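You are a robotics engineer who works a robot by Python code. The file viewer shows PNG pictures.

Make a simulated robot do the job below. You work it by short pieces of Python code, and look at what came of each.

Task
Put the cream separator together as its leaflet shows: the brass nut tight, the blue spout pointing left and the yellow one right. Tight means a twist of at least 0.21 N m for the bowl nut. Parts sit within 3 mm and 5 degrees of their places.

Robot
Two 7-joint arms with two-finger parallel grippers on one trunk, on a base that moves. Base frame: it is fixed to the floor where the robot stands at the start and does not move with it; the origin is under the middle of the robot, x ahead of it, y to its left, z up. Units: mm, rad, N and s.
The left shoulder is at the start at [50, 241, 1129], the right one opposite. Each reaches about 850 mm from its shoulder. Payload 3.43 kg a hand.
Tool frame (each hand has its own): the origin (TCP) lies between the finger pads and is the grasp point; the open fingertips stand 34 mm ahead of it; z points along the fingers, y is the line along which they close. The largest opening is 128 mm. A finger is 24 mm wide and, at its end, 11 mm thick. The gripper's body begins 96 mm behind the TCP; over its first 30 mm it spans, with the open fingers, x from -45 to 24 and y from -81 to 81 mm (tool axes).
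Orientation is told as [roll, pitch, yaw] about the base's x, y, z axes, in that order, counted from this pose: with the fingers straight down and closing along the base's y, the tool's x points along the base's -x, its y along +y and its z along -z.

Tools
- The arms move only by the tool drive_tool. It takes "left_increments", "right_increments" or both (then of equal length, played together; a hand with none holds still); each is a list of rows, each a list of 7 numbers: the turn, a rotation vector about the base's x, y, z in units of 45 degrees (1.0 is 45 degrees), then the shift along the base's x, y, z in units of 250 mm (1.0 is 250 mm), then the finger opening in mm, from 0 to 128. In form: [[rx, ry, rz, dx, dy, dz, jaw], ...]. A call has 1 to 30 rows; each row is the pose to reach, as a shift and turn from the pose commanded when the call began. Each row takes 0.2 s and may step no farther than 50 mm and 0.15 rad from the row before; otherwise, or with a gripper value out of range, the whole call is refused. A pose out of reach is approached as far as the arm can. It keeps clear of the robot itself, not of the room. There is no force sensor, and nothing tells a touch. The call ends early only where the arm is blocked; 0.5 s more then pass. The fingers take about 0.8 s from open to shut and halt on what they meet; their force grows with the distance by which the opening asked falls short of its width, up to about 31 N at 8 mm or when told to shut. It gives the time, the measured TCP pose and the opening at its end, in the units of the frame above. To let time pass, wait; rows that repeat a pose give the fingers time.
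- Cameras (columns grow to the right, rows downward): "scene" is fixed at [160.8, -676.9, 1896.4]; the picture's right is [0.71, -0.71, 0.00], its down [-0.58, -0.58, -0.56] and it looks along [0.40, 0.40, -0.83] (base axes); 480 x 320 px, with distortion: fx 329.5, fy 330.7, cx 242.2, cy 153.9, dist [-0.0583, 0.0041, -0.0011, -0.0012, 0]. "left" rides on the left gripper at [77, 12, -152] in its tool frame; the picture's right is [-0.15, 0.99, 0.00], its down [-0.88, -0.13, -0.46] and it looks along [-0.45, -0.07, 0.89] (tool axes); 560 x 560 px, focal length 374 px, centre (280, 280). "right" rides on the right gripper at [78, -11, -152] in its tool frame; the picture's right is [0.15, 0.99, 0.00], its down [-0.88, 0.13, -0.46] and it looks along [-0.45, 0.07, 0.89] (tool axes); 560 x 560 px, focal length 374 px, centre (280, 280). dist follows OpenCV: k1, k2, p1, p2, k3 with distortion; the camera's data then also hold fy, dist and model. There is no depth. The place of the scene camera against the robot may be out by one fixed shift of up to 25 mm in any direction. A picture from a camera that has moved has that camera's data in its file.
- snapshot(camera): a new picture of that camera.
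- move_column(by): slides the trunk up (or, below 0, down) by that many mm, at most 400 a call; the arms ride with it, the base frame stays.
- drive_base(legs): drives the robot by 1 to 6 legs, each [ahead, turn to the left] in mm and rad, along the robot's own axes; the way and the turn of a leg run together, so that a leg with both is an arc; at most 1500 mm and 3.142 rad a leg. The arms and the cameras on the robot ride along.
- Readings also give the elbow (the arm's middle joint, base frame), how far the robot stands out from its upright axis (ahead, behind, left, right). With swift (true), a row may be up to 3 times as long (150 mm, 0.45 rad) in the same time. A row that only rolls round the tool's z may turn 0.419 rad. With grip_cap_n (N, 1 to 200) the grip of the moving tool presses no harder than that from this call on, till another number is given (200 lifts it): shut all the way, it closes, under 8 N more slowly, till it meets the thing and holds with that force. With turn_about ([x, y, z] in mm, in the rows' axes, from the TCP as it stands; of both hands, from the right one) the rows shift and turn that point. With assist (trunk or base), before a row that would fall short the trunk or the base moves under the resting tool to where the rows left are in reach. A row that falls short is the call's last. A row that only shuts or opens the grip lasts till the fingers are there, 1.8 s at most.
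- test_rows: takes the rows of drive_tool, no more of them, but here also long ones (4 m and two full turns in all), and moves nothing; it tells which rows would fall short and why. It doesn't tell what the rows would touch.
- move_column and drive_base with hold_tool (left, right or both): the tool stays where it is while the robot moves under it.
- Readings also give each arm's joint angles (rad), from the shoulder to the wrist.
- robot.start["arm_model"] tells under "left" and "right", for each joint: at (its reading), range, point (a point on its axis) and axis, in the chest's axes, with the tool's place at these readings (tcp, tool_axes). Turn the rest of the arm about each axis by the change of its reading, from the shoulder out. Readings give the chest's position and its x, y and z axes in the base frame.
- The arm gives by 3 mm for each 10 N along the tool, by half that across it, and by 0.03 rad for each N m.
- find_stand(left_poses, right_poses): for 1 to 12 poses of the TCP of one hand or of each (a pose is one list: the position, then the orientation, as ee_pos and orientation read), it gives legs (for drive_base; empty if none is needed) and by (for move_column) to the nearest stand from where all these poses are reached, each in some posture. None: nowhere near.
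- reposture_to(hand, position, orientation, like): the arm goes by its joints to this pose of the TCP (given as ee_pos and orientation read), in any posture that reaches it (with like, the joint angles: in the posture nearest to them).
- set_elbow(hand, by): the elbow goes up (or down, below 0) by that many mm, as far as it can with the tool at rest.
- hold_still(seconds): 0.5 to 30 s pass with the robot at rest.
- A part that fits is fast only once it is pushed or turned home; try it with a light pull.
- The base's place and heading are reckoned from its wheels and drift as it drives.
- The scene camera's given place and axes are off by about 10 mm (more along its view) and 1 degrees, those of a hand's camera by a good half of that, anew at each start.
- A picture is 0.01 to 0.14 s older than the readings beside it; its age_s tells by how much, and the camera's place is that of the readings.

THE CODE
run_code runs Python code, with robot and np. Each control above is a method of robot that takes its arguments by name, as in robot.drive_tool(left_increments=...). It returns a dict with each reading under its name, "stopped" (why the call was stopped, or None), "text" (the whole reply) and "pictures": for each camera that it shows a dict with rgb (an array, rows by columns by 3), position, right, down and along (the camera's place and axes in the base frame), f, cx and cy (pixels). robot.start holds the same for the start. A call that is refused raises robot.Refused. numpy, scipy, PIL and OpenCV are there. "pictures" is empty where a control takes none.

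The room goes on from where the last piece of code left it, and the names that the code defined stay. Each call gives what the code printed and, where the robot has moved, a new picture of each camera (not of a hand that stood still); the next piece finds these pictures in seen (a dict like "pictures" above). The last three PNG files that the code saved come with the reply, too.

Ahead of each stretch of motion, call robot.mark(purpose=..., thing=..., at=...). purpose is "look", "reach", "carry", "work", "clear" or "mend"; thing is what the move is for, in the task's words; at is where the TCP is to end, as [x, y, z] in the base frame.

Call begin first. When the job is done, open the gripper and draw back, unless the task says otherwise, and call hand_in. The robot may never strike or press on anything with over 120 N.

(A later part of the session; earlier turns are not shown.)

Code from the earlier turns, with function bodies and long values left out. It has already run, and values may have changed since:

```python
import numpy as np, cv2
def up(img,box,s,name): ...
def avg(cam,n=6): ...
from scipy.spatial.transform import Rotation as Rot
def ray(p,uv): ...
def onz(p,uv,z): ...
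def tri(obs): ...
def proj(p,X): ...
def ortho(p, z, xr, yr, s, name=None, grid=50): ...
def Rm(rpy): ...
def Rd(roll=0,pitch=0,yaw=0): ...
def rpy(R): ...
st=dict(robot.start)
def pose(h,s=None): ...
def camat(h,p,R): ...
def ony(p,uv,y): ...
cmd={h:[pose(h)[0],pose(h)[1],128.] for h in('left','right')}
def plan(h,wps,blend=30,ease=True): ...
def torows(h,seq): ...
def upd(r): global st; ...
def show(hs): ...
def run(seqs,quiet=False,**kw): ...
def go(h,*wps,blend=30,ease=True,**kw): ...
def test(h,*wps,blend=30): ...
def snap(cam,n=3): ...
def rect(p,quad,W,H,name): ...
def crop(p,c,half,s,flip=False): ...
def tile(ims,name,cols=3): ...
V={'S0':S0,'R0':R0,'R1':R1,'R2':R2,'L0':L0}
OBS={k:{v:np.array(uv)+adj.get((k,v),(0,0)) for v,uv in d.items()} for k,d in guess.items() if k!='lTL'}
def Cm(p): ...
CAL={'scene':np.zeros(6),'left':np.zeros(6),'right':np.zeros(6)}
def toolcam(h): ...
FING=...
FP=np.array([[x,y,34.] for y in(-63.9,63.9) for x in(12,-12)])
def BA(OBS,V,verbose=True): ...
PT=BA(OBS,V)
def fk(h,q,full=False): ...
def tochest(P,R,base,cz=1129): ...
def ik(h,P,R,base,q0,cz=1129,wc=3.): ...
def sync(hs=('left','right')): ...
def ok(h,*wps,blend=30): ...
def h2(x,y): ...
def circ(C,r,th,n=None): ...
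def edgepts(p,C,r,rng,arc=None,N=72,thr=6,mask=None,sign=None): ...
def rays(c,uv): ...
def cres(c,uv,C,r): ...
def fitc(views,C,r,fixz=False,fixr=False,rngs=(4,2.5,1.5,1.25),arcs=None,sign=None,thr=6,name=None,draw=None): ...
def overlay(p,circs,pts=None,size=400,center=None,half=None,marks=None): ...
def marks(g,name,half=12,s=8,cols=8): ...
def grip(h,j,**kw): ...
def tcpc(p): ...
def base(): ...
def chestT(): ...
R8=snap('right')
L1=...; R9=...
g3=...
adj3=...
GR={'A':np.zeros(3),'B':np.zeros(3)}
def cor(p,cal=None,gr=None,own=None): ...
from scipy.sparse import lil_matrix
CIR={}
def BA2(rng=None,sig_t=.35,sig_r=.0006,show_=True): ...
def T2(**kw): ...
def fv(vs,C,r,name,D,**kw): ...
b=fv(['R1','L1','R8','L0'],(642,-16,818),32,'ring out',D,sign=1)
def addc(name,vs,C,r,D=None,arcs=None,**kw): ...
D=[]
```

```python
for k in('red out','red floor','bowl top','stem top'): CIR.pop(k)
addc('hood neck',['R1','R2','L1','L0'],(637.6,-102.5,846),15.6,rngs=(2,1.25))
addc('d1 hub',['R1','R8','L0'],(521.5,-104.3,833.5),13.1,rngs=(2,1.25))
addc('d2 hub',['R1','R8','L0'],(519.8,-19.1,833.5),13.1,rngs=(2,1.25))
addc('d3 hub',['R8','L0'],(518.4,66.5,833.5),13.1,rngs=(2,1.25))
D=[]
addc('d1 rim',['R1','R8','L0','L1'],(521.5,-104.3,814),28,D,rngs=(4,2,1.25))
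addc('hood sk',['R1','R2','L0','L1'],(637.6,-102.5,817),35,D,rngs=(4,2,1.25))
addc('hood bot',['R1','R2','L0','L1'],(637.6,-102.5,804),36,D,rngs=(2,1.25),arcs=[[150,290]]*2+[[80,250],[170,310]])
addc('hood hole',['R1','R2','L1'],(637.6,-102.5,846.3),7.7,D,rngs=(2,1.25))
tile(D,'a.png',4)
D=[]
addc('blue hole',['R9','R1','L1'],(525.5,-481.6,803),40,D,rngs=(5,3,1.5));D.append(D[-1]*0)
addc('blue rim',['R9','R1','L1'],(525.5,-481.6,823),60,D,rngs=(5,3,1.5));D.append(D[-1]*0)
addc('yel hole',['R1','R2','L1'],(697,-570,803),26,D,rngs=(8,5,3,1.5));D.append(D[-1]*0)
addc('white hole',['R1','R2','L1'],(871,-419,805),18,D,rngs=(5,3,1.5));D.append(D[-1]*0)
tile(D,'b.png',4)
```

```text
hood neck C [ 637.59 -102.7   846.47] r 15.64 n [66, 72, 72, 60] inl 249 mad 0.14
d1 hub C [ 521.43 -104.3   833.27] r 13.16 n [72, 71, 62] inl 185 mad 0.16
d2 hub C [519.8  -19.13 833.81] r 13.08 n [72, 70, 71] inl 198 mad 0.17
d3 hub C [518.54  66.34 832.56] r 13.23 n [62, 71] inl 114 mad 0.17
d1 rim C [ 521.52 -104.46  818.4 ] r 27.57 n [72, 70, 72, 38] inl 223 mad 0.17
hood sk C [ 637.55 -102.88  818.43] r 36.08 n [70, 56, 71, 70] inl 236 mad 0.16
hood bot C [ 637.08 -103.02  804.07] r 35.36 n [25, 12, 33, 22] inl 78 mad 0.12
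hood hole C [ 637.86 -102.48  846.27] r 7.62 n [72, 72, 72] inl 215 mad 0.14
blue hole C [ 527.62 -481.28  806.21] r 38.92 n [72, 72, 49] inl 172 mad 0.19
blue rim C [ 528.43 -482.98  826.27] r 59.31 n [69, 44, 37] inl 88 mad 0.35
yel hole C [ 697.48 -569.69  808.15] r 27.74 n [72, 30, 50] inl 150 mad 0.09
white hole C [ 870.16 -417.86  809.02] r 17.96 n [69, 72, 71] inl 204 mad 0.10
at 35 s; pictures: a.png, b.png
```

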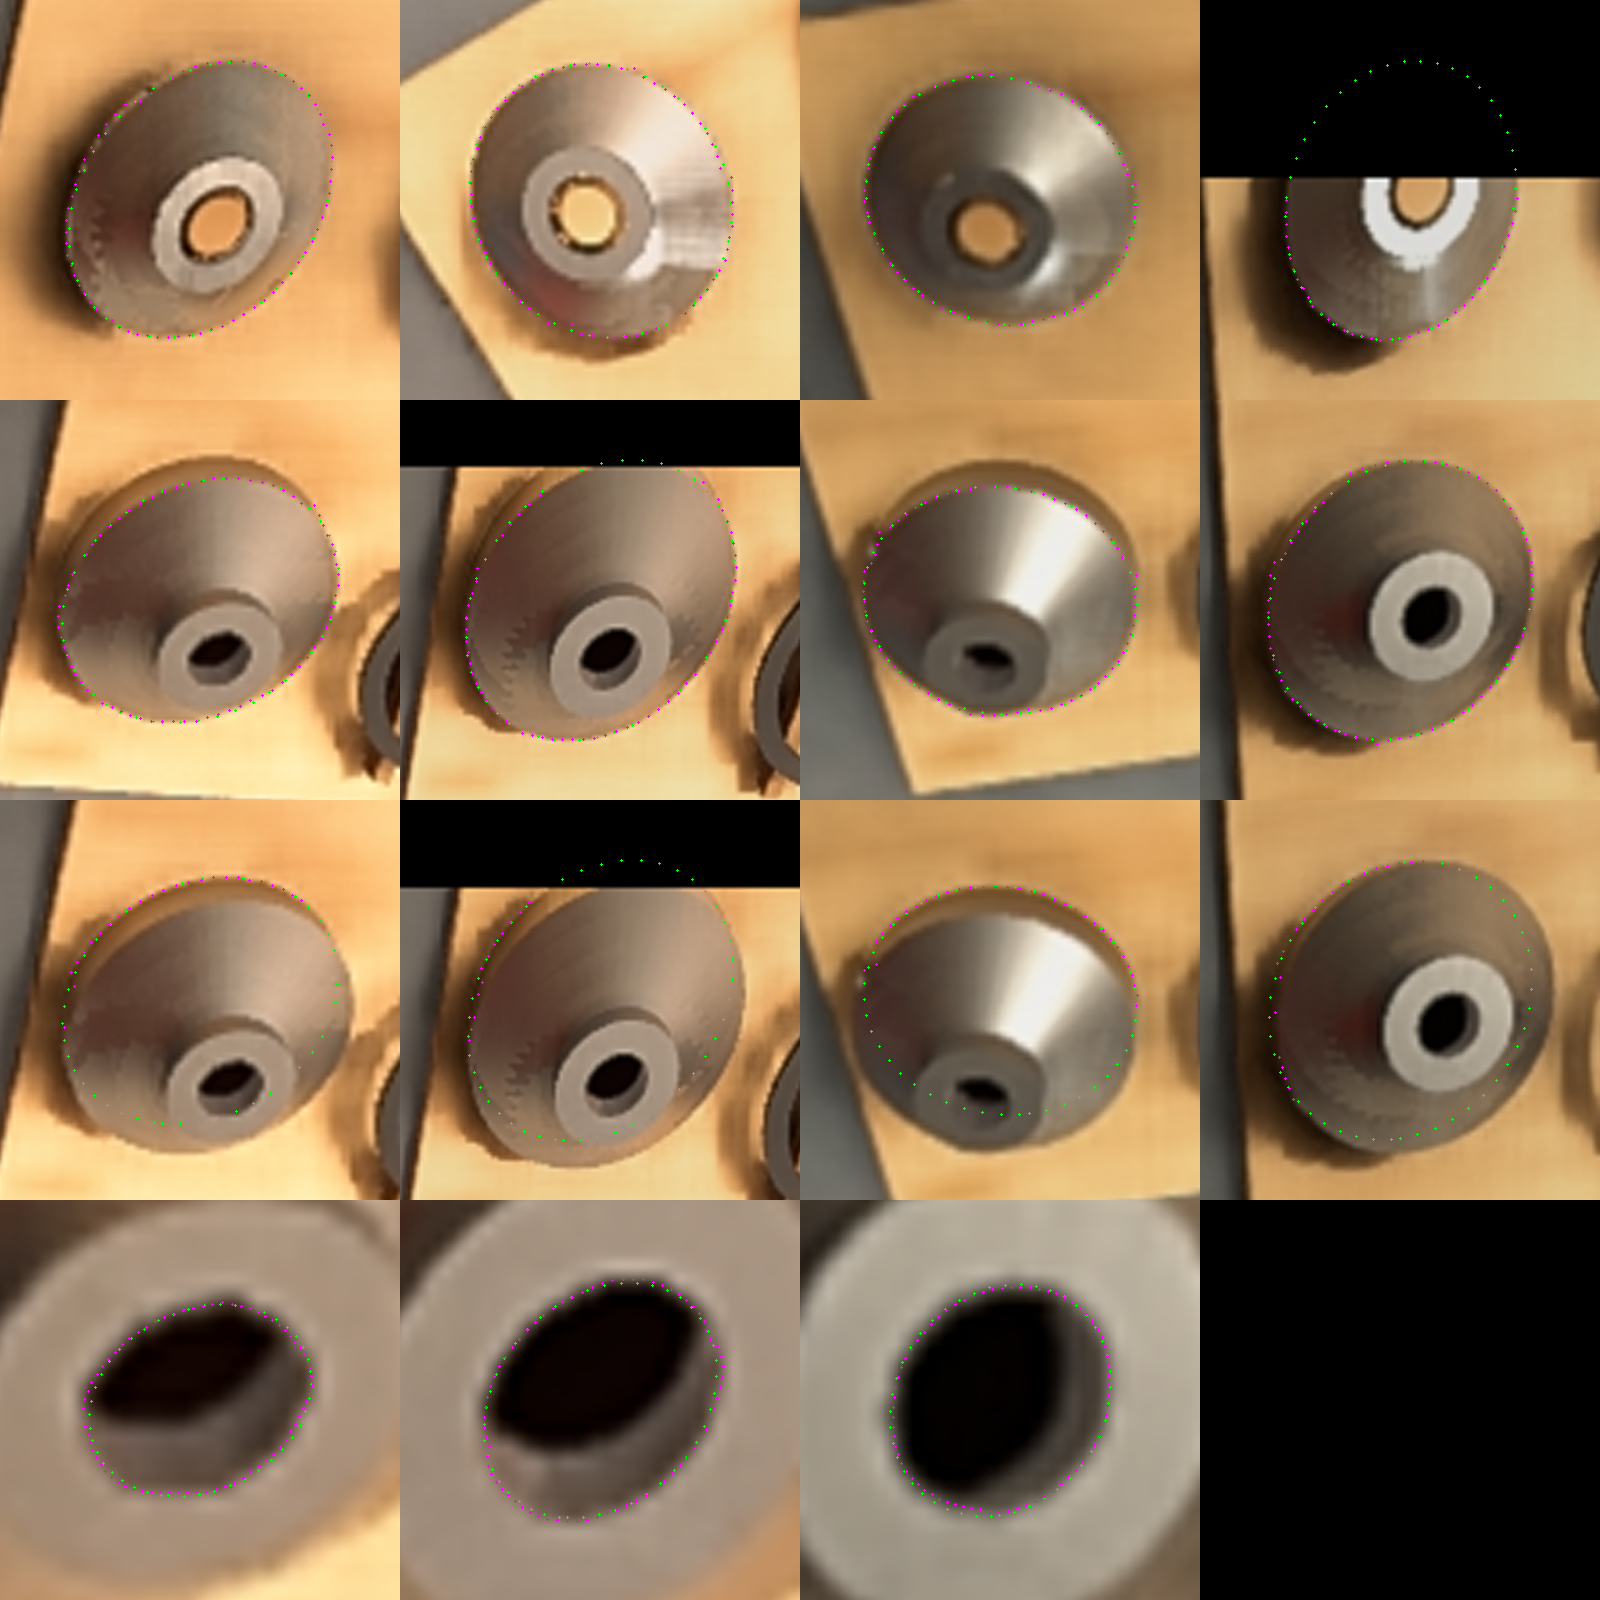

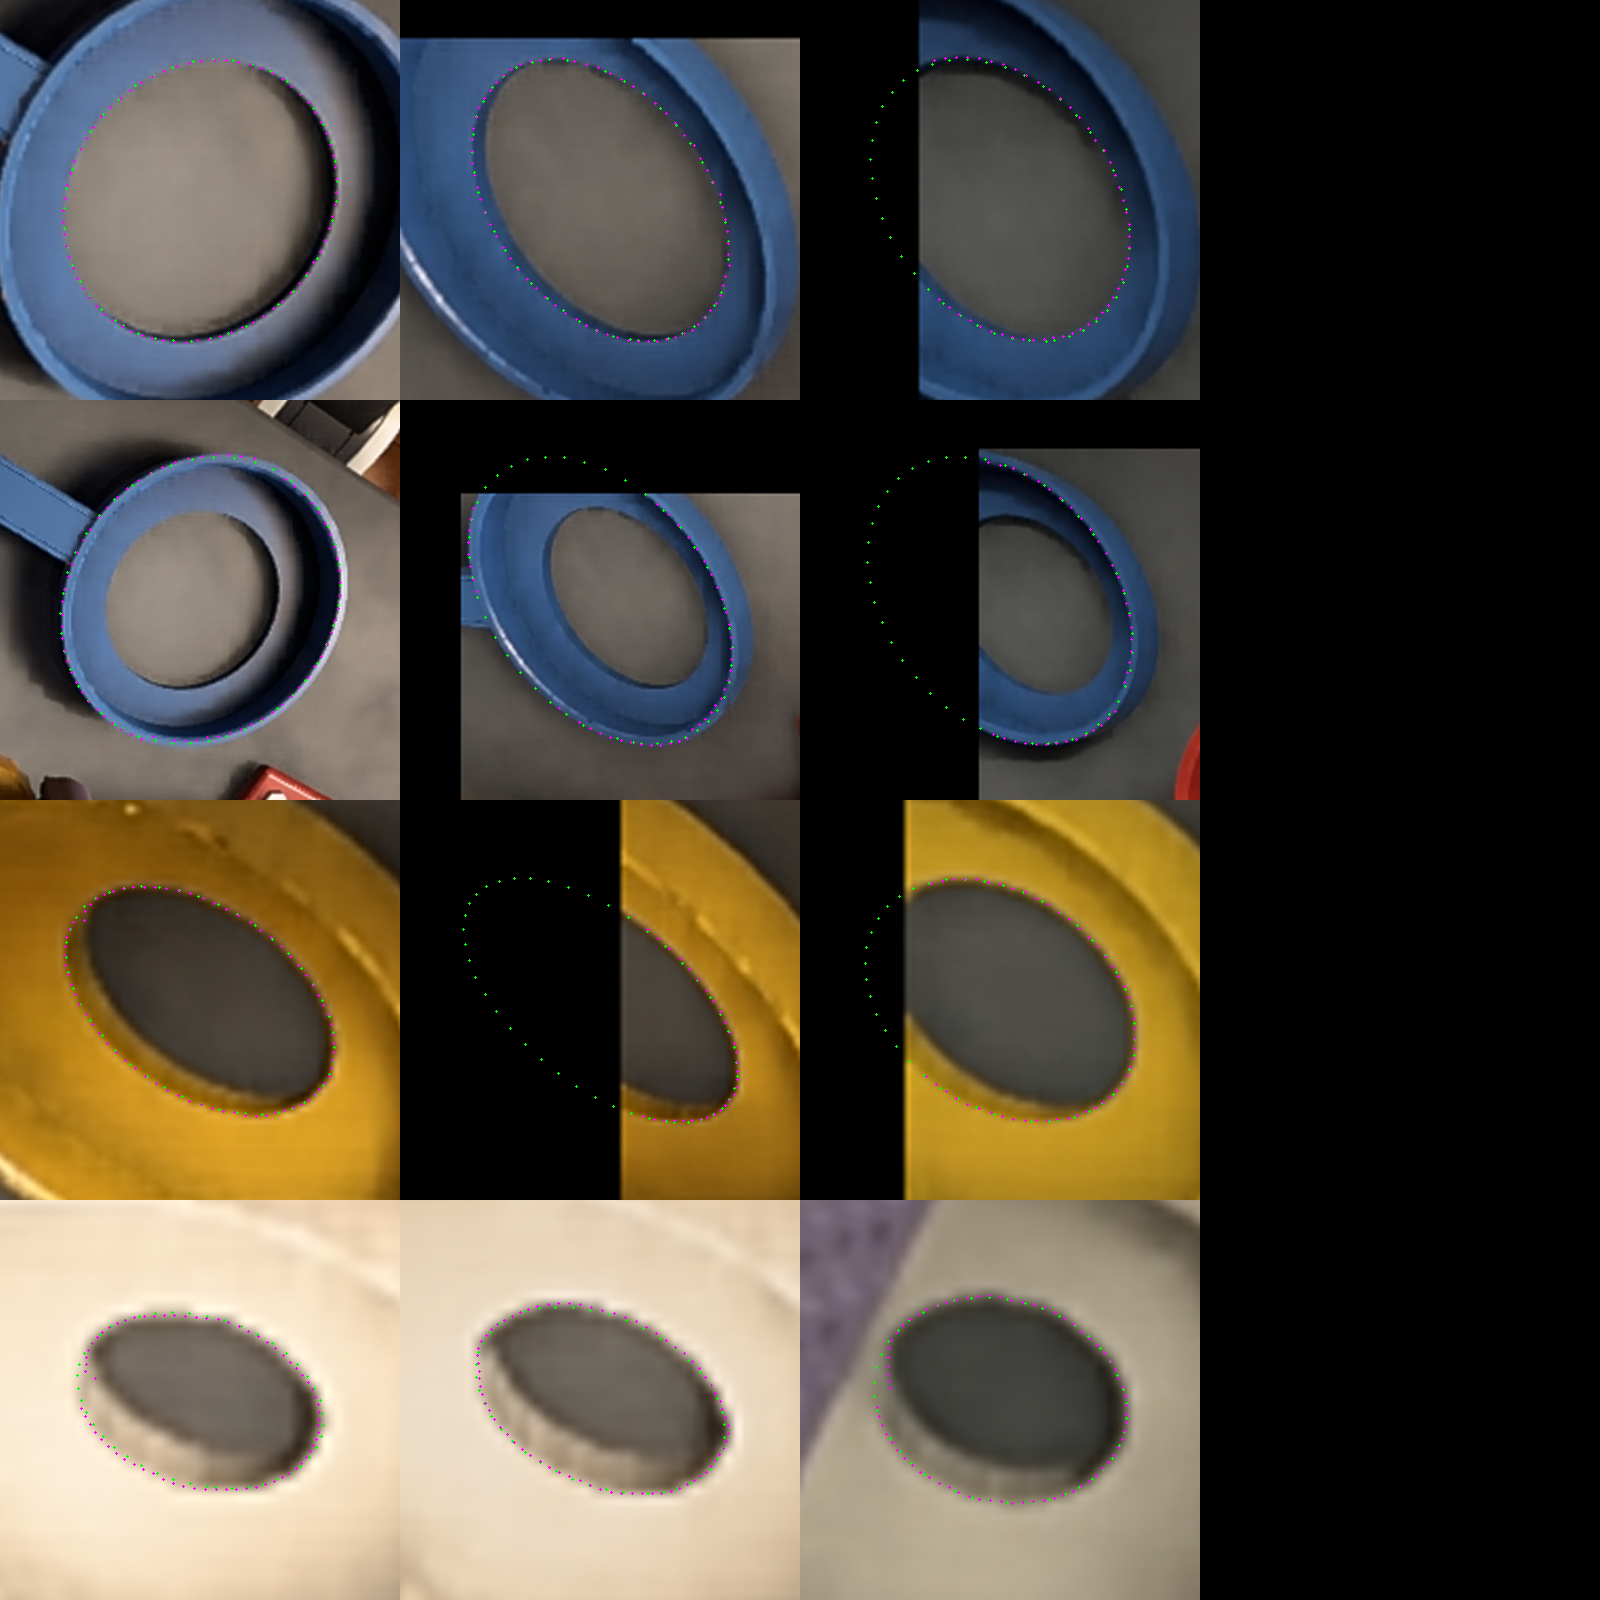

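```python
CIR.pop('blue rim');CIR.pop('hood bot')
BA2(rng=1.25)
cmd['left'][0],cmd['left'][1]=tcpc(L1)
cmd['right'][0],cmd['right'][1]=tcpc(R9)
B=CIR['bowl sh']['C']
W=[((B[0],B[1]-25,1010),Rd(),50),((B[0],B[1],945),Rd(),40,35)]
if ok('left',*W):
    robot.mark(purpose='reach',thing='bowl base',at=[B[0],B[1],877])
    go('left',*W,blend=60)
    V['L2']=L2=snap('left');print(tcpc(L2)[0],np.degrees(rpy(tcpc(L2)[1])));up(L2['rgb'],(0,0,560,560),2,'a.png')
```

```text
scene [-4.2   3.35 -4.55] [ 0.24 -0.84 -0.94] sd [8.01 8.55 4.9 ] [0.38 0.35 0.2 ]
left [-5.89 -7.02  3.08] [0.27 0.18 0.31] sd [0.36 0.45 0.96] [0.09 0.07 0.08]
right [ 1.27 -1.21  1.34] [ 0.2  -0.36 -0.14] sd [0.32 0.41 0.94] [0.08 0.07 0.06]
A [0.22 4.63] -0.19
B [ 0.49 10.54] 0.7
fw [-0.12  1.19 -0.09] ['right:0.2', 'left:0.2'] own {'L0': [-0.0, 0.0, -0.1], 'L1': [-0.2, 0.0, -0.0], 'R0': [-0.1, 0.1, -0.1], 'R1': [0.2, 0.1, -0.2], 'R2': [-0.1, -0.2, -0.2], 'R3': [-0.0, 0.0, -0.0], 'R4': [0.0, -0.0, 0.0], 'R8': [0.0, 0.0, 0.5], 'R9': [0.2, -0.0, 0.1], 'S0': [-0.0, -0.0, 0.0]}
red in [ 636.35 -332.33  912.29] r 56.93 sdz 1.0 R1:0.3 R2:0.2 L1:0.3 R9:0.2
collar [ 636.48 -332.45  881.25] r 11.05 sdz 1.1 R1:0.3 R2:0.4 L1:0.4 R9:0.2
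bowl sh [649.03  68.54 822.68] r 36.06 sdz 1.3 R1:0.1 R8:0.1 L0:0.2 L1:0.1
bowl cone [649.24  68.91 822.73] r 28.27 sdz 1.3 R1:0.1 R8:0.1 L0:0.2 L1:0.2
hood neck [ 637.99 -102.59  847.24] r 15.62 sdz 1.2 R1:0.2 R2:0.1 L1:0.1 L0:0.2
d1 hub [ 521.98 -103.84  833.69] r 13.16 sdz 1.2 R1:0.1 R8:0.3 L0:0.3
d2 hub [520.43 -18.65 834.33] r 13.10 sdz 1.2 R1:0.1 R8:0.2 L0:0.4
d3 hub [519.22  66.7  833.72] r 13.21 sdz 1.5 R8:0.2 L0:0.2
d1 rim [ 522.14 -104.04  818.6 ] r 27.60 sdz 1.2 R1:0.3 R8:0.2 L0:0.2 L1:0.2
hood sk [ 638.11 -102.65  818.98] r 36.06 sdz 1.3 R1:0.2 R2:0.2 L0:0.2 L1:0.2
hood hole [ 638.09 -102.51  847.41] r 7.61 sdz 1.3 R1:0.1 R2:0.2 L1:0.2
blue hole [ 527.87 -480.74  806.07] r 38.97 sdz 1.2 R9:0.1 R1:0.2 L1:0.1
yel hole [ 698.16 -569.56  807.54] r 27.74 sdz 1.6 R1:0.1 R2:0.1 L1:0.1
white hole [ 871.07 -417.75  808.81] r 17.98 sdz 1.9 R1:0.2 R2:0.1 L1:0.1
TEST: every row is in reach
t 37.5 rows 10
left at [646.5  67.5 943.5] [ 0.06  0.29 -0.11] jaw 45.1 | err [-2.53 -1.04 -1.5 ] [ 0.06  0.29 -0.11] q [1.686, 1.073, -1.562, 1.887, 1.66, -1.663, 0.805]
[648.29  66.44 943.49] [-0.08  0.18 -0.26]
at 38 s; pictures: scene, left, a.png
```

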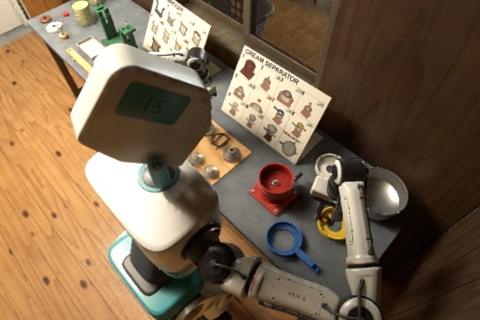

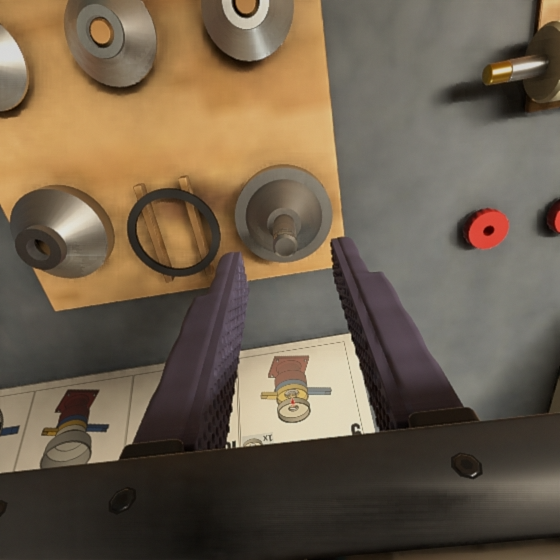

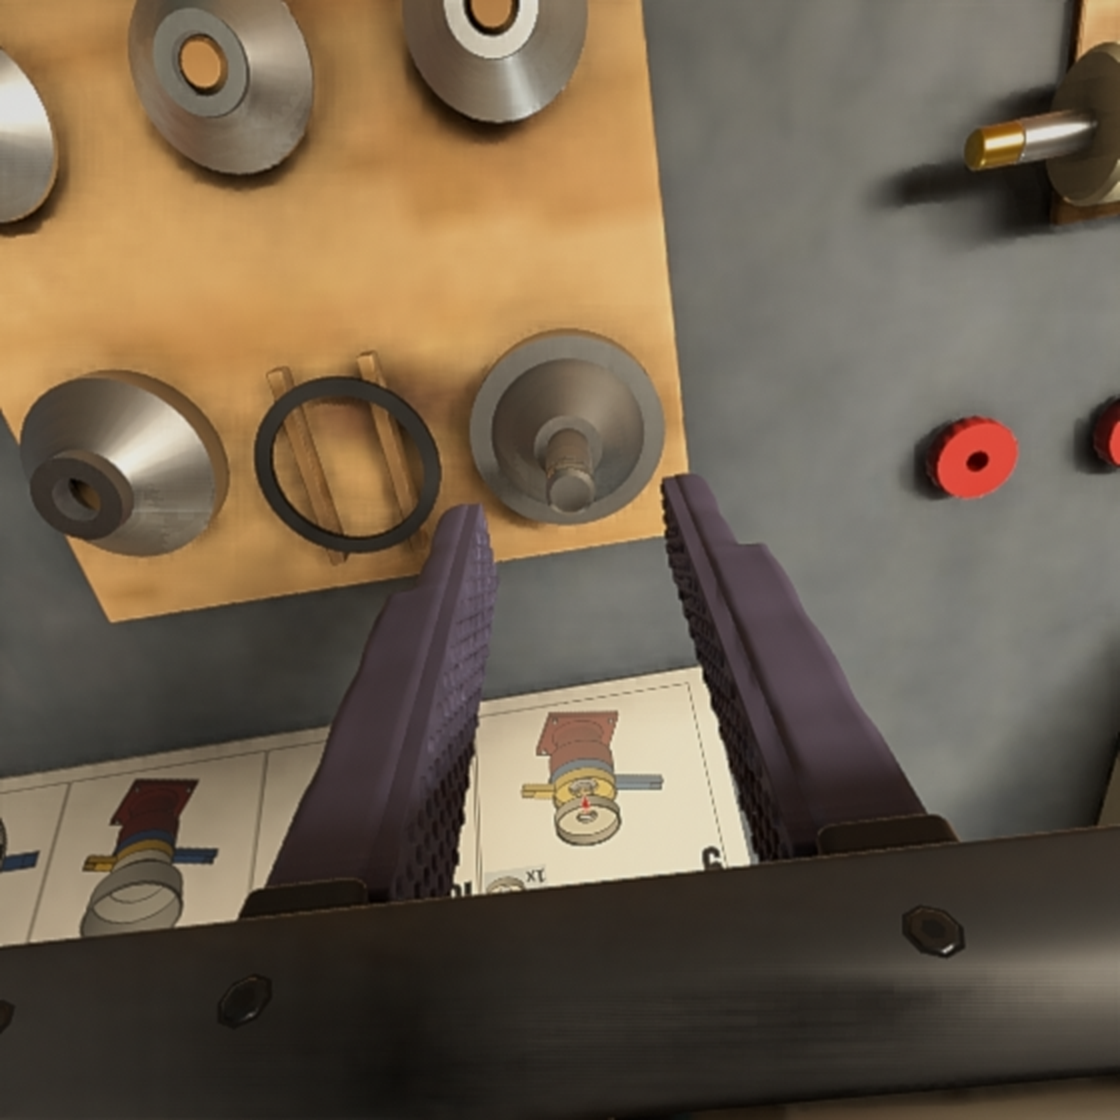

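```python
import inspect
_plan=plan
def plan(h,wps,blend=30,ease=True):
    s=_plan(h,wps,blend,ease)
    # jaw goes by steps, not by small creeps
    js=[cmd[h][2]]
    for w in wps:
        j=(list(w)+[None]*4)[2]
        if j is not None and j!=js[-1]: js.append(j)
    out=[];k=0;prev=js[0]
    for p,R,j in s:
        while k+1<len(js) and abs(j-prev)>1e-6 and not(k>0 and (js[k]-j)*(js[k]-js[k-1])>=-1e-9 and (j-prev)*(js[k]-js[k-1])>0): k+=1;break
        prev=j;out.append((p,R,js[k]))
    out[-1]=(out[-1][0],out[-1][1],js[-1])
    return out
OBS['bFR']['L2']=np.array(h2(110,623));OBS['d2']['L2']=np.array(h2(201,63))
for k in('bowl sh','bowl cone','hood neck','hood sk','d2 hub','d3 hub','hood hole'): CIR[k]['views']['L2']=None
BA2(rng=2.5,show_=False);BA2(rng=1.25)
B=CIR['bowl sh']['C'];D=[]
for z in(868,874,880): D.append(overlay(L2,[((B[0],B[1],z),6),((B[0],B[1],838),10.5),((B[0],B[1],838),7.2)],size=500))
tile(D,'a.png',3)
tile([crop(L2,(284,235),30,10),crop(R8,(405,198),22,13.65)[:600,:600]],'b.png',2)
```

```text
scene [-4.56  2.59 -3.5 ] [ 0.21 -0.84 -0.96] sd [7.98 8.53 4.83] [0.38 0.35 0.2 ]
left [-5.8  -6.87  2.89] [0.3  0.14 0.24] sd [0.34 0.43 0.93] [0.08 0.07 0.06]
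right [ 1.49 -1.13  1.08] [ 0.2  -0.39 -0.18] sd [0.31 0.4  0.92] [0.08 0.06 0.05]
A [0.24 3.83] -0.14
B [0.22 9.35] 0.76
scene [-4.9  2.4 -2.6] [ 0.21 -0.84 -1.  ] sd [7.95 8.52 4.84] [0.38 0.35 0.2 ]
left [-5.72 -6.82  2.47] [0.31 0.11 0.2 ] sd [0.33 0.43 0.93] [0.08 0.07 0.06]
right [ 1.53 -1.15  0.67] [ 0.19 -0.38 -0.21] sd [0.33 0.4  0.92] [0.08 0.06 0.05]
A [0.39 3.35] -0.16
B [0.01 8.5 ] 0.73
fw [-0.04  1.32 -0.17] ['right:0.3', 'left:0.3'] own {'L0': [-0.0, -0.2, -0.1], 'L1': [-0.4, -0.5, -0.1], 'L2': [0.2, 0.4, 0.1], 'R0': [0.0, 0.1, -0.0], 'R1': [0.2, 0.2, -0.3], 'R2': [-0.2, -0.1, -0.1], 'R3': [-0.0, 0.1, -0.0], 'R4': [0.0, -0.1, 0.0], 'R8': [0.0, 0.0, 0.4], 'R9': [0.2, 0.0, 0.2], 'S0': [-0.0, 0.0, 0.0]}
red in [ 635.55 -333.04  913.99] r 56.80 sdz 0.9 R1:0.4 R2:0.2 L1:0.3 R9:0.3
collar [ 635.64 -333.27  882.83] r 10.91 sdz 0.9 R1:0.3 R2:0.4 L1:0.5 R9:0.3
bowl sh [647.71  66.37 824.27] r 35.97 sdz 1.1 R1:0.1 R8:0.1 L0:0.2 L1:0.1 L2:0.6
bowl cone [648.04  66.84 824.06] r 28.19 sdz 1.1 R1:0.1 R8:0.1 L0:0.2 L1:0.1 L2:0.8
hood neck [ 636.94 -104.18  848.97] r 15.56 sdz 1.0 R1:0.3 R2:0.1 L1:0.1 L0:0.2 L2:0.5
d1 hub [ 521.29 -105.62  835.46] r 13.11 sdz 1.0 R1:0.1 R8:0.3 L0:0.3
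d2 hub [519.73 -20.63 835.75] r 13.08 sdz 1.0 R1:0.1 R8:0.1 L0:0.4 L2:0.4
d3 hub [518.28  64.43 835.41] r 13.16 sdz 1.1 R8:0.2 L0:0.2 L2:0.2
d1 rim [ 521.44 -105.81  820.48] r 27.50 sdz 1.0 R1:0.3 R8:0.2 L0:0.2 L1:0.2
hood sk [ 637.   -104.32  820.88] r 35.93 sdz 1.0 R1:0.2 R2:0.1 L0:0.2 L1:0.2 L2:0.5
hood hole [ 636.86 -104.2   849.47] r 7.58 sdz 1.0 R1:0.2 R2:0.2 L1:0.2 L2:0.4
blue hole [ 527.61 -481.27  808.31] r 38.83 sdz 1.0 R9:0.1 R1:0.2 L1:0.2
yel hole [ 697.57 -569.84  809.59] r 27.66 sdz 1.5 R1:0.1 R2:0.1 L1:0.1
white hole [ 869.46 -418.01  811.09] r 17.92 sdz 1.7 R1:0.2 R2:0.1 L1:0.1
at 38 s; pictures: a.png, b.png
```

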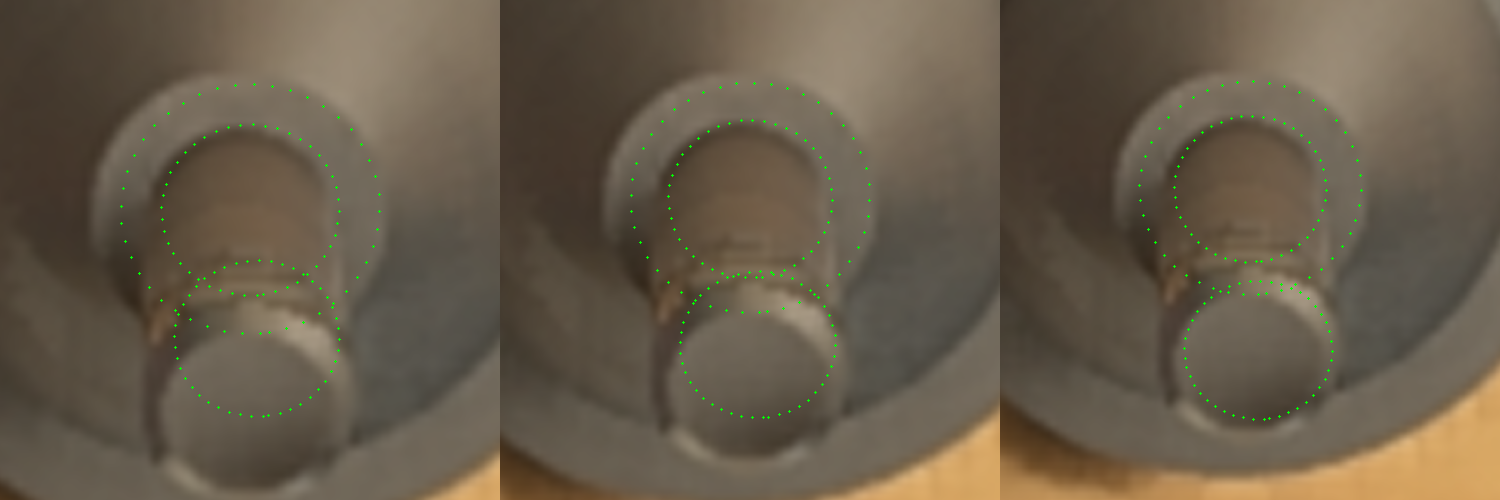

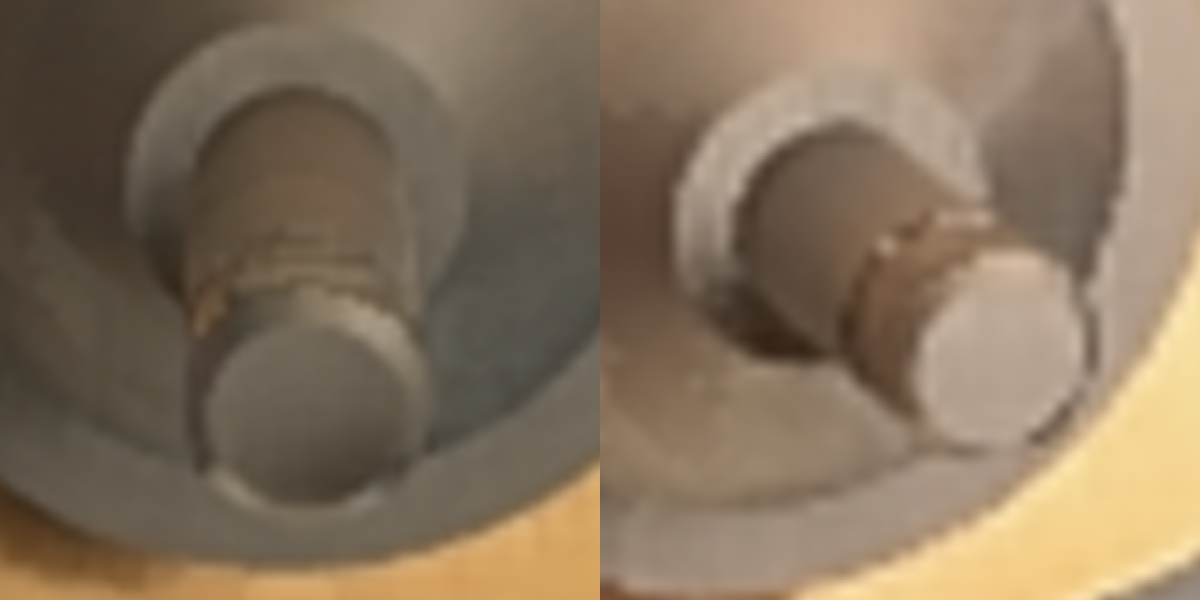

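```python
import io,contextlib
def quiet(f,*a,**k):
    with contextlib.redirect_stdout(io.StringIO()): return f(*a,**k)
for rg in(3,2,1.5): quiet(BA2,rng=rg,sig_t=1.0,sig_r=.002)
BA2(rng=1.25,sig_t=1.0,sig_r=.002,show_=2)
print({v:np.degrees(V[v]['own'][3:]).round(2).tolist() for v in V if 'own' in V[v]})
print(base(),st['chest position'],st['chest axes'])
```

```text
scene [-4.48  2.26 -1.83] [ 0.18 -0.8  -0.96] sd [8.09 8.6  5.3 ] [0.39 0.37 0.24]
left [-5.78 -6.69  3.93] [0.29 0.16 0.17] sd [0.51 0.56 1.53] [0.13 0.12 0.11]
right [ 1.7  -1.39  2.39] [ 0.17 -0.45 -0.19] sd [0.45 0.52 1.52] [0.12 0.11 0.09]
A [0.28 2.86] -0.07
B [0.33 8.55] 0.85
fw [-0.21  0.86 -0.16] ['right:0.2', 'left:0.4'] own {'L0': [0.2, -0.3, -0.3], 'L1': [-0.6, -1.2, -0.4], 'L2': [0.3, 1.0, 0.3], 'R0': [0.1, 0.3, -0.1], 'R1': [0.4, 0.2, -0.3], 'R2': [-0.7, -0.2, -0.5], 'R3': [-0.0, 0.1, -0.0], 'R4': [0.0, -0.1, 0.0], 'R8': [0.0, 0.0, 1.0], 'R9': [0.3, 0.2, 0.2], 'S0': [-0.0, 0.0, 0.0]}
bNR [ 483.54 -151.5   803.84] ['S0:0.3', 'R0:0.2', 'R1:0.5', 'L0:0.2', 'R8:0.4']
bFR [ 707.94 -147.03  805.1 ] ['S0:0.8', 'R1:0.5', 'R2:0.1', 'L0:0.1', 'R8:0.2', 'L1:0.1', 'L2:0.0']
bFL [702.51 112.62 804.1 ] ['S0:0.5', 'R1:0.6', 'L0:0.4', 'R8:0.4']
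bNL [478.09 108.33 801.99] ['S0:0.3', 'L0:0.4', 'R8:0.2']
lBR [ 788.33 -307.84  805.4 ] ['S0:0.6', 'R1:0.1', 'R2:0.5', 'L0:0.0', 'L1:0.5']
lBL [771.08 113.01 804.19] ['S0:0.2', 'R1:0.4', 'R2:0.2', 'L0:0.4', 'R8:0.2']
lTR [ 939.76 -301.79 1065.69] ['S0:0.1', 'R2:0.1']
sNR [ 586.25 -392.04  815.15] ['S0:0.4', 'R0:0.1', 'R1:0.2', 'R9:0.0']
sNL [ 583.8  -278.25  816.  ] ['S0:0.5', 'R0:0.3', 'R1:0.6', 'R8:0.3', 'R9:0.1', 'L1:0.3']
sFL [ 687.61 -275.79  816.56] ['R1:0.4', 'R2:0.5', 'R8:0.1', 'L1:0.4']
d1 [ 522.15 -106.38  833.84] ['S0:0.1', 'R0:0.6', 'R1:0.2', 'L0:0.2', 'R8:0.0']
d2 [520.33 -21.19 833.4 ] ['R1:0.4', 'L0:0.9', 'R8:0.3', 'L2:0.2']
d3 [518.75  63.93 833.88] ['R0:0.4', 'L0:0.3', 'R8:0.3']
hood [ 638.15 -104.45  846.43] ['S0:0.1', 'R1:0.1', 'R2:0.2', 'L0:0.4']
peg [ 636.67 -334.12  893.23] ['R1:0.3', 'R2:0.3', 'L1:0.7', 'R9:1.3', 'R8:0.4']
tankhole [ 879.54 -613.78  807.15] ['R9:0.3', 'L1:0.4']
wlBL [774.6  715.34 807.17] ['R3:0.1', 'R4:0.0']
wscrew [743.83 675.5  820.12] ['R3:0.3', 'R4:0.1']
rail1 [749.   719.52 817.95] ['R3:0.1', 'R4:0.0']
rail2 [747.86 857.53 818.29] ['R3:0.2', 'R4:0.1']
rail3 [652.02 719.8  819.97] ['R3:0.9', 'R4:0.2']
up1 [668.9  699.72 814.37] ['R3:0.1', 'R4:0.1']
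red in [ 636.45 -333.68  912.84] r 56.83 sdz 1.5 R1:0.3 R2:0.2 L1:0.3 R9:0.6
collar [ 636.79 -334.07  881.21] r 10.92 sdz 1.6 R1:0.3 R2:0.4 L1:0.5 R9:0.3
bowl sh [648.68  66.11 822.07] r 36.05 sdz 1.7 R1:0.1 R8:0.1 L0:0.2 L1:0.1 L2:0.1
bowl cone [648.83  66.32 822.33] r 28.24 sdz 1.7 R1:0.1 R8:0.2 L0:0.2 L1:0.1 L2:0.2
hood neck [ 637.87 -104.85  847.22] r 15.50 sdz 1.6 R1:0.2 R2:0.1 L1:0.2 L0:0.1 L2:0.2
d1 hub [ 522.14 -106.4   833.85] r 13.13 sdz 1.6 R1:0.1 R8:0.3 L0:0.3
d2 hub [520.44 -21.36 834.08] r 13.03 sdz 1.6 R1:0.1 R8:0.2 L0:0.5 L2:0.2
d3 hub [518.77  63.75 834.19] r 13.12 sdz 1.7 R8:0.2 L0:0.2 L2:0.1
d1 rim [ 522.3  -106.62  818.77] r 27.53 sdz 1.6 R1:0.3 R8:0.2 L0:0.2 L1:0.2
hood sk [ 638.02 -104.92  818.92] r 35.96 sdz 1.6 R1:0.2 R2:0.2 L0:0.2 L1:0.2 L2:0.2
hood hole [ 637.94 -104.78  847.45] r 7.71 sdz 1.6 R1:0.1 R2:0.1 L1:0.4 L2:0.5
blue hole [ 528.8  -481.91  807.25] r 38.78 sdz 1.7 R9:0.2 R1:0.2 L1:0.1
yel hole [ 698.7  -570.26  808.63] r 27.65 sdz 2.1 R1:0.1 R2:0.1 L1:0.1
white hole [ 870.8  -418.66  809.6 ] r 17.93 sdz 2.3 R1:0.1 R2:0.1 L1:0.1
{'S0': [0.0, -0.0, 0.02], 'R0': [0.03, -0.01, -0.02], 'R1': [0.0, 0.06, 0.03], 'R2': [-0.01, -0.01, 0.05], 'L0': [-0.01, 0.02, -0.07], 'R3': [0.02, 0.01, 0.0], 'R4': [-0.01, -0.01, -0.0], 'R8': [-0.01, -0.04, 0.0], 'R9': [-0.08, -0.04, -0.07], 'L1': [-0.03, -0.03, -0.01], 'L2': [0.03, 0.02, 0.08]}
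(219.4, -239.1, 0.01) [217.8, -237.1, 1131.9] [[0.9999, 0.0112, 0.0], [-0.0112, 0.9999, 0.0], [0.0, 0.0, 1.0]]
at 38 s; pictures: none, as the robot has not moved
```

```python
def raw(p):
    q=dict(p);q.pop('own',None);return q
def rebase(p):
    h=p['hand'];cmd[h][0],cmd[h][1]=tcpc(p)
def intool(p,X):
    P,R=tcpc(p);return R.T@(np.array(X)-P)
Cb,rb,_=fitc([raw(L2)],CIR['bowl sh']['C'],36.0,fixr=True,rngs=(2.5,1.5,1.25),name='bowl')
rebase(L2)
robot.mark(purpose='reach',thing='bowl base',at=[Cb[0],Cb[1],877])
go('left',((Cb[0],Cb[1],877),Rd(),None,25))
L3=snap('left');print(tcpc(L3)[0],np.degrees(rpy(tcpc(L3)[1])))
D=[];C3,_,_=fitc([L3],Cb,36.0,fixr=True,name='bowl',draw=D,arcs=[[120,240]]);print(intool(L3,C3))
up(L3['rgb'],(140,140,420,420),3,'a.png');tile(D,'b.png',1)
```

```text
bowl C [648.35  64.84 822.26] r 36.00 n [68] inl 61 mad 0.11
t 38.7 rows 4
left at [648.6  66.8 877. ] [ 0.11 -0.34  0.34] jaw 40.2 | err [0.25 1.96 0.  ] [ 0.12 -0.34  0.34] q [1.593, 1.08, -1.656, 1.906, 1.553, -1.503, 0.82]
[649.18  66.46 877.48] [-0.05 -0.43  0.28]
bowl C [647.83  66.7  826.71] r 36.00 n [24] inl 19 mad 0.16
[ 1.73  0.3  50.76]
at 39 s; pictures: scene, left, a.png, b.png
```

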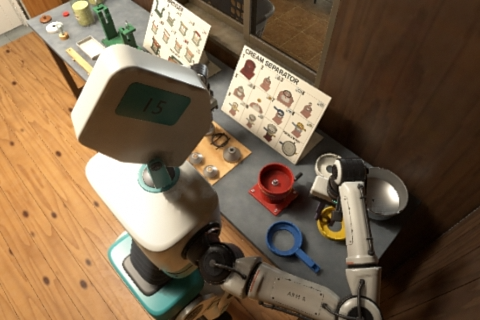

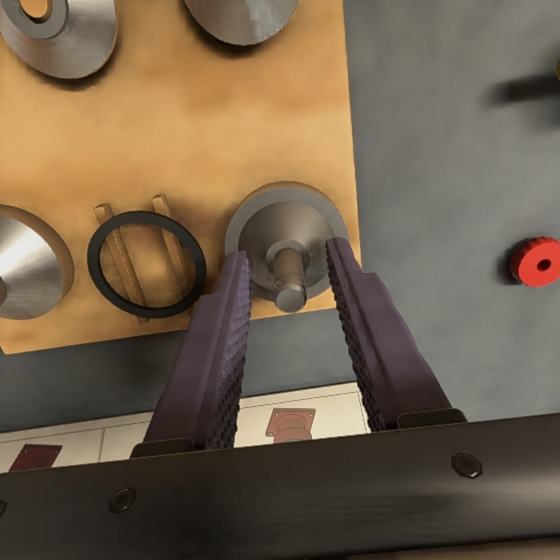

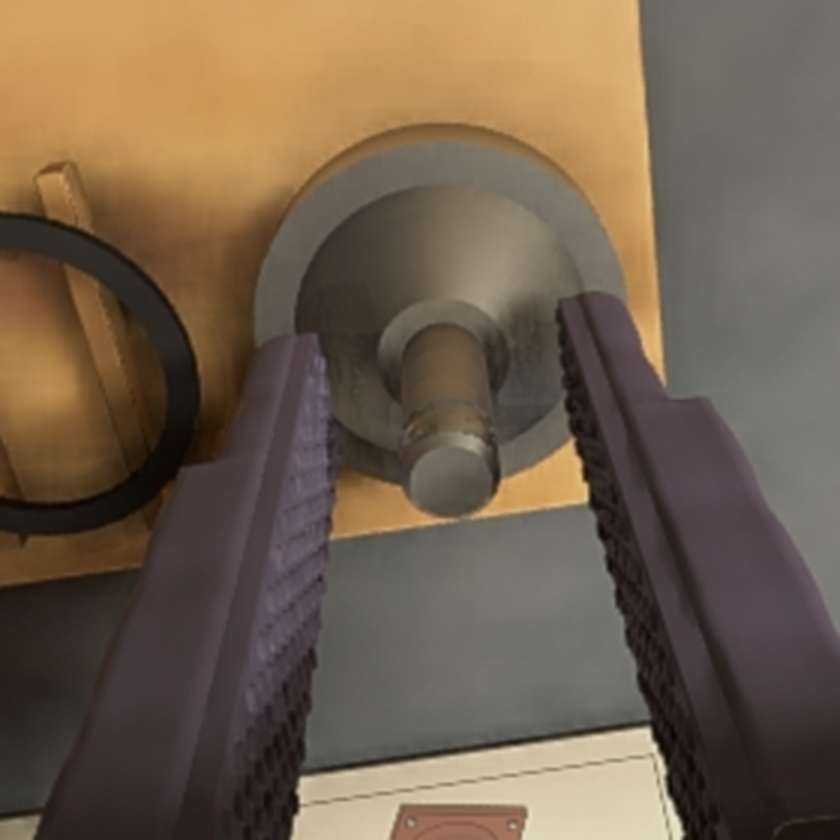

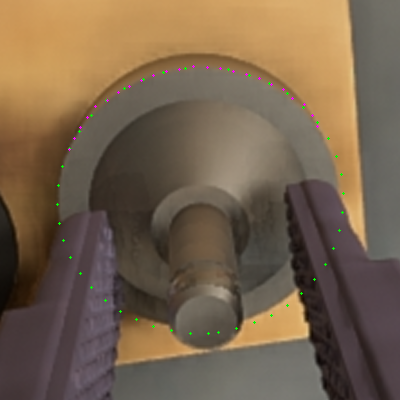

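```python
R10=snap('right')
print(R9['position'],R10['position'],np.degrees(Rot.from_matrix(Cm(R10)@Cm(R9).T).as_rotvec()),R9['tcp'][0],R10['tcp'][0])
def shift(a,b,box):
    x0,y0,x1,y1=box;g=lambda p:cv2.cvtColor(p['rgb'],cv2.COLOR_RGB2GRAY).astype(np.float32)[y0:y1,x0:x1]
    M=np.eye(2,3,dtype=np.float32);cv2.findTransformECC(g(a),g(b),M,cv2.MOTION_TRANSLATION,(3,100,1e-6),None,3);return M[:,2]
print(shift(R9,R10,(310,70,470,220)),shift(R9,R10,(390,280,555,410)))
for p,n in((L1,'L1'),(L2,'L2'),(L3,'L3')):
    fitc([raw(p)],(650,-19,817.5),35.7,fixz=True,sign=1,name='ring '+n,rngs=(4,2.5,1.5))
print(robot.snapshot(camera='left'))
```

```text
[ 523.  -594.8 1179.4] [ 523.3 -594.7 1179.6] [-0.   -0.01 -0.  ] [ 592.  -557.3 1028.8] [ 592.3 -557.2 1029. ]
[ 0.11 -0.57] [ 0.13 -0.59]
ring L1 C [651.02 -17.28 817.5 ] r 35.74 n [54] inl 43 mad 0.16
ring L2 C [650.27 -20.16 817.5 ] r 35.59 n [72] inl 56 mad 0.29
ring L3 C [650.71 -19.08 817.5 ] r 35.83 n [72] inl 45 mad 0.39
{'stopped': None, 'text': 'taken', 'taken': '', 'pictures': {'left': {'position': array([ 571. ,   78.2, 1028.9]), 'right': array([0.14, 0.99, 0.  ]), 'down': array([ 0.88, -0.13,  0.46]), 'along': array([ 0.46, -0.06, -0.89]), 'f': 373.6, 'cx': 280.0, 'cy': 280.0, 'age_s': 0.093, 'rgb': array([[[117, 111,  95],
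        [109, 104,  89],
        [102,  99,  85],
        ...,
        [124, 120, 111],
        [123, 119, 111],
        [125, 120, 112]],

       [[123, 114,  97],
        [113, 106,  90],
        [104,  99,  85],
        ...,
        [126, 122, 113],
        [126, 122, 113],
        [123, 120, 110]],

       [[126, 115,  96],
        [108, 100,  84],
        [101,  95,  82],
        ...,
        [127, 123, 115],
        [129, 125, 117],
        [126, 123, 114]],

       ...,

       [[ 54,  49,  43],
        [ 52,  48,  42],
        [ 52,  48,  42],
        ...,
        [121, 103,  81],
        [120, 103,  79],
        [120, 103,  79]],

       [[ 55,  51,  44],
        [ 55,  51,  44],
        [ 56,  51,  45],
        ...,
        [122, 105,  83],
        [121, 104,  80],
        [123, 106,  82]],

       [[ 60,  57,  50],
        [ 62,  58,  51],
        [ 61,  57,  51],
        ...,
        [124, 106,  84],
        [125, 108,  85],
        [125, 108,  83]]], shape=(560, 560, 3), dtype=uint8)}}}
at 39 s; pictures: none, as the robot has not moved
```

```python
grip('left',0)
L4=snap('left')
SEP=np.array([636.5,-333.7])
cmd['left'][0]=np.array([648.9,66.3,877.])
W=[((648.9,66.3,990),None,0,38),((SEP[0],SEP[1],1030),None,0),((SEP[0],SEP[1],978),None,0,25)]
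if 10<st['left_gripper_width']<16 and ok('left',*W):
    robot.mark(purpose='carry',thing='bowl base',at=[SEP[0],SEP[1],953])
    go('left',*W,blend=35)
    V['L5']=L5=snap('left');V['R11']=R11=snap('right');print(tcpc(L5)[0],np.degrees(rpy(tcpc(L5)[1])))
    tile([crop(L4,(285,250),100,3.5),crop(L5,(285,250),140,2.5)],'a.png',2);up(R11['rgb'],(380,240,560,430),5,'b.png')
```

```text
t 39.7 rows 1
left at [648.6  66.1 878.1] [ 0.11 -0.34  0.34] jaw 14.2 | err [0.25 1.26 1.1 ] [ 0.12 -0.34  0.34] q [1.595, 1.08, -1.655, 1.908, 1.553, -1.504, 0.82]
TEST: every row is in reach
t 43.3 rows 16
left at [ 635.2 -335.5  976.7] [ 0.11 -0.34  0.34] jaw 14.2 | err [-1.3 -1.8 -1.3] [ 0.12 -0.34  0.34] q [1.787, -0.099, -1.56, 1.318, 1.775, -1.613, 1.415]
[ 635.39 -334.33  976.81] [ 0.03 -0.46  0.43]
at 43 s; pictures: scene, left, a.png, b.png
```

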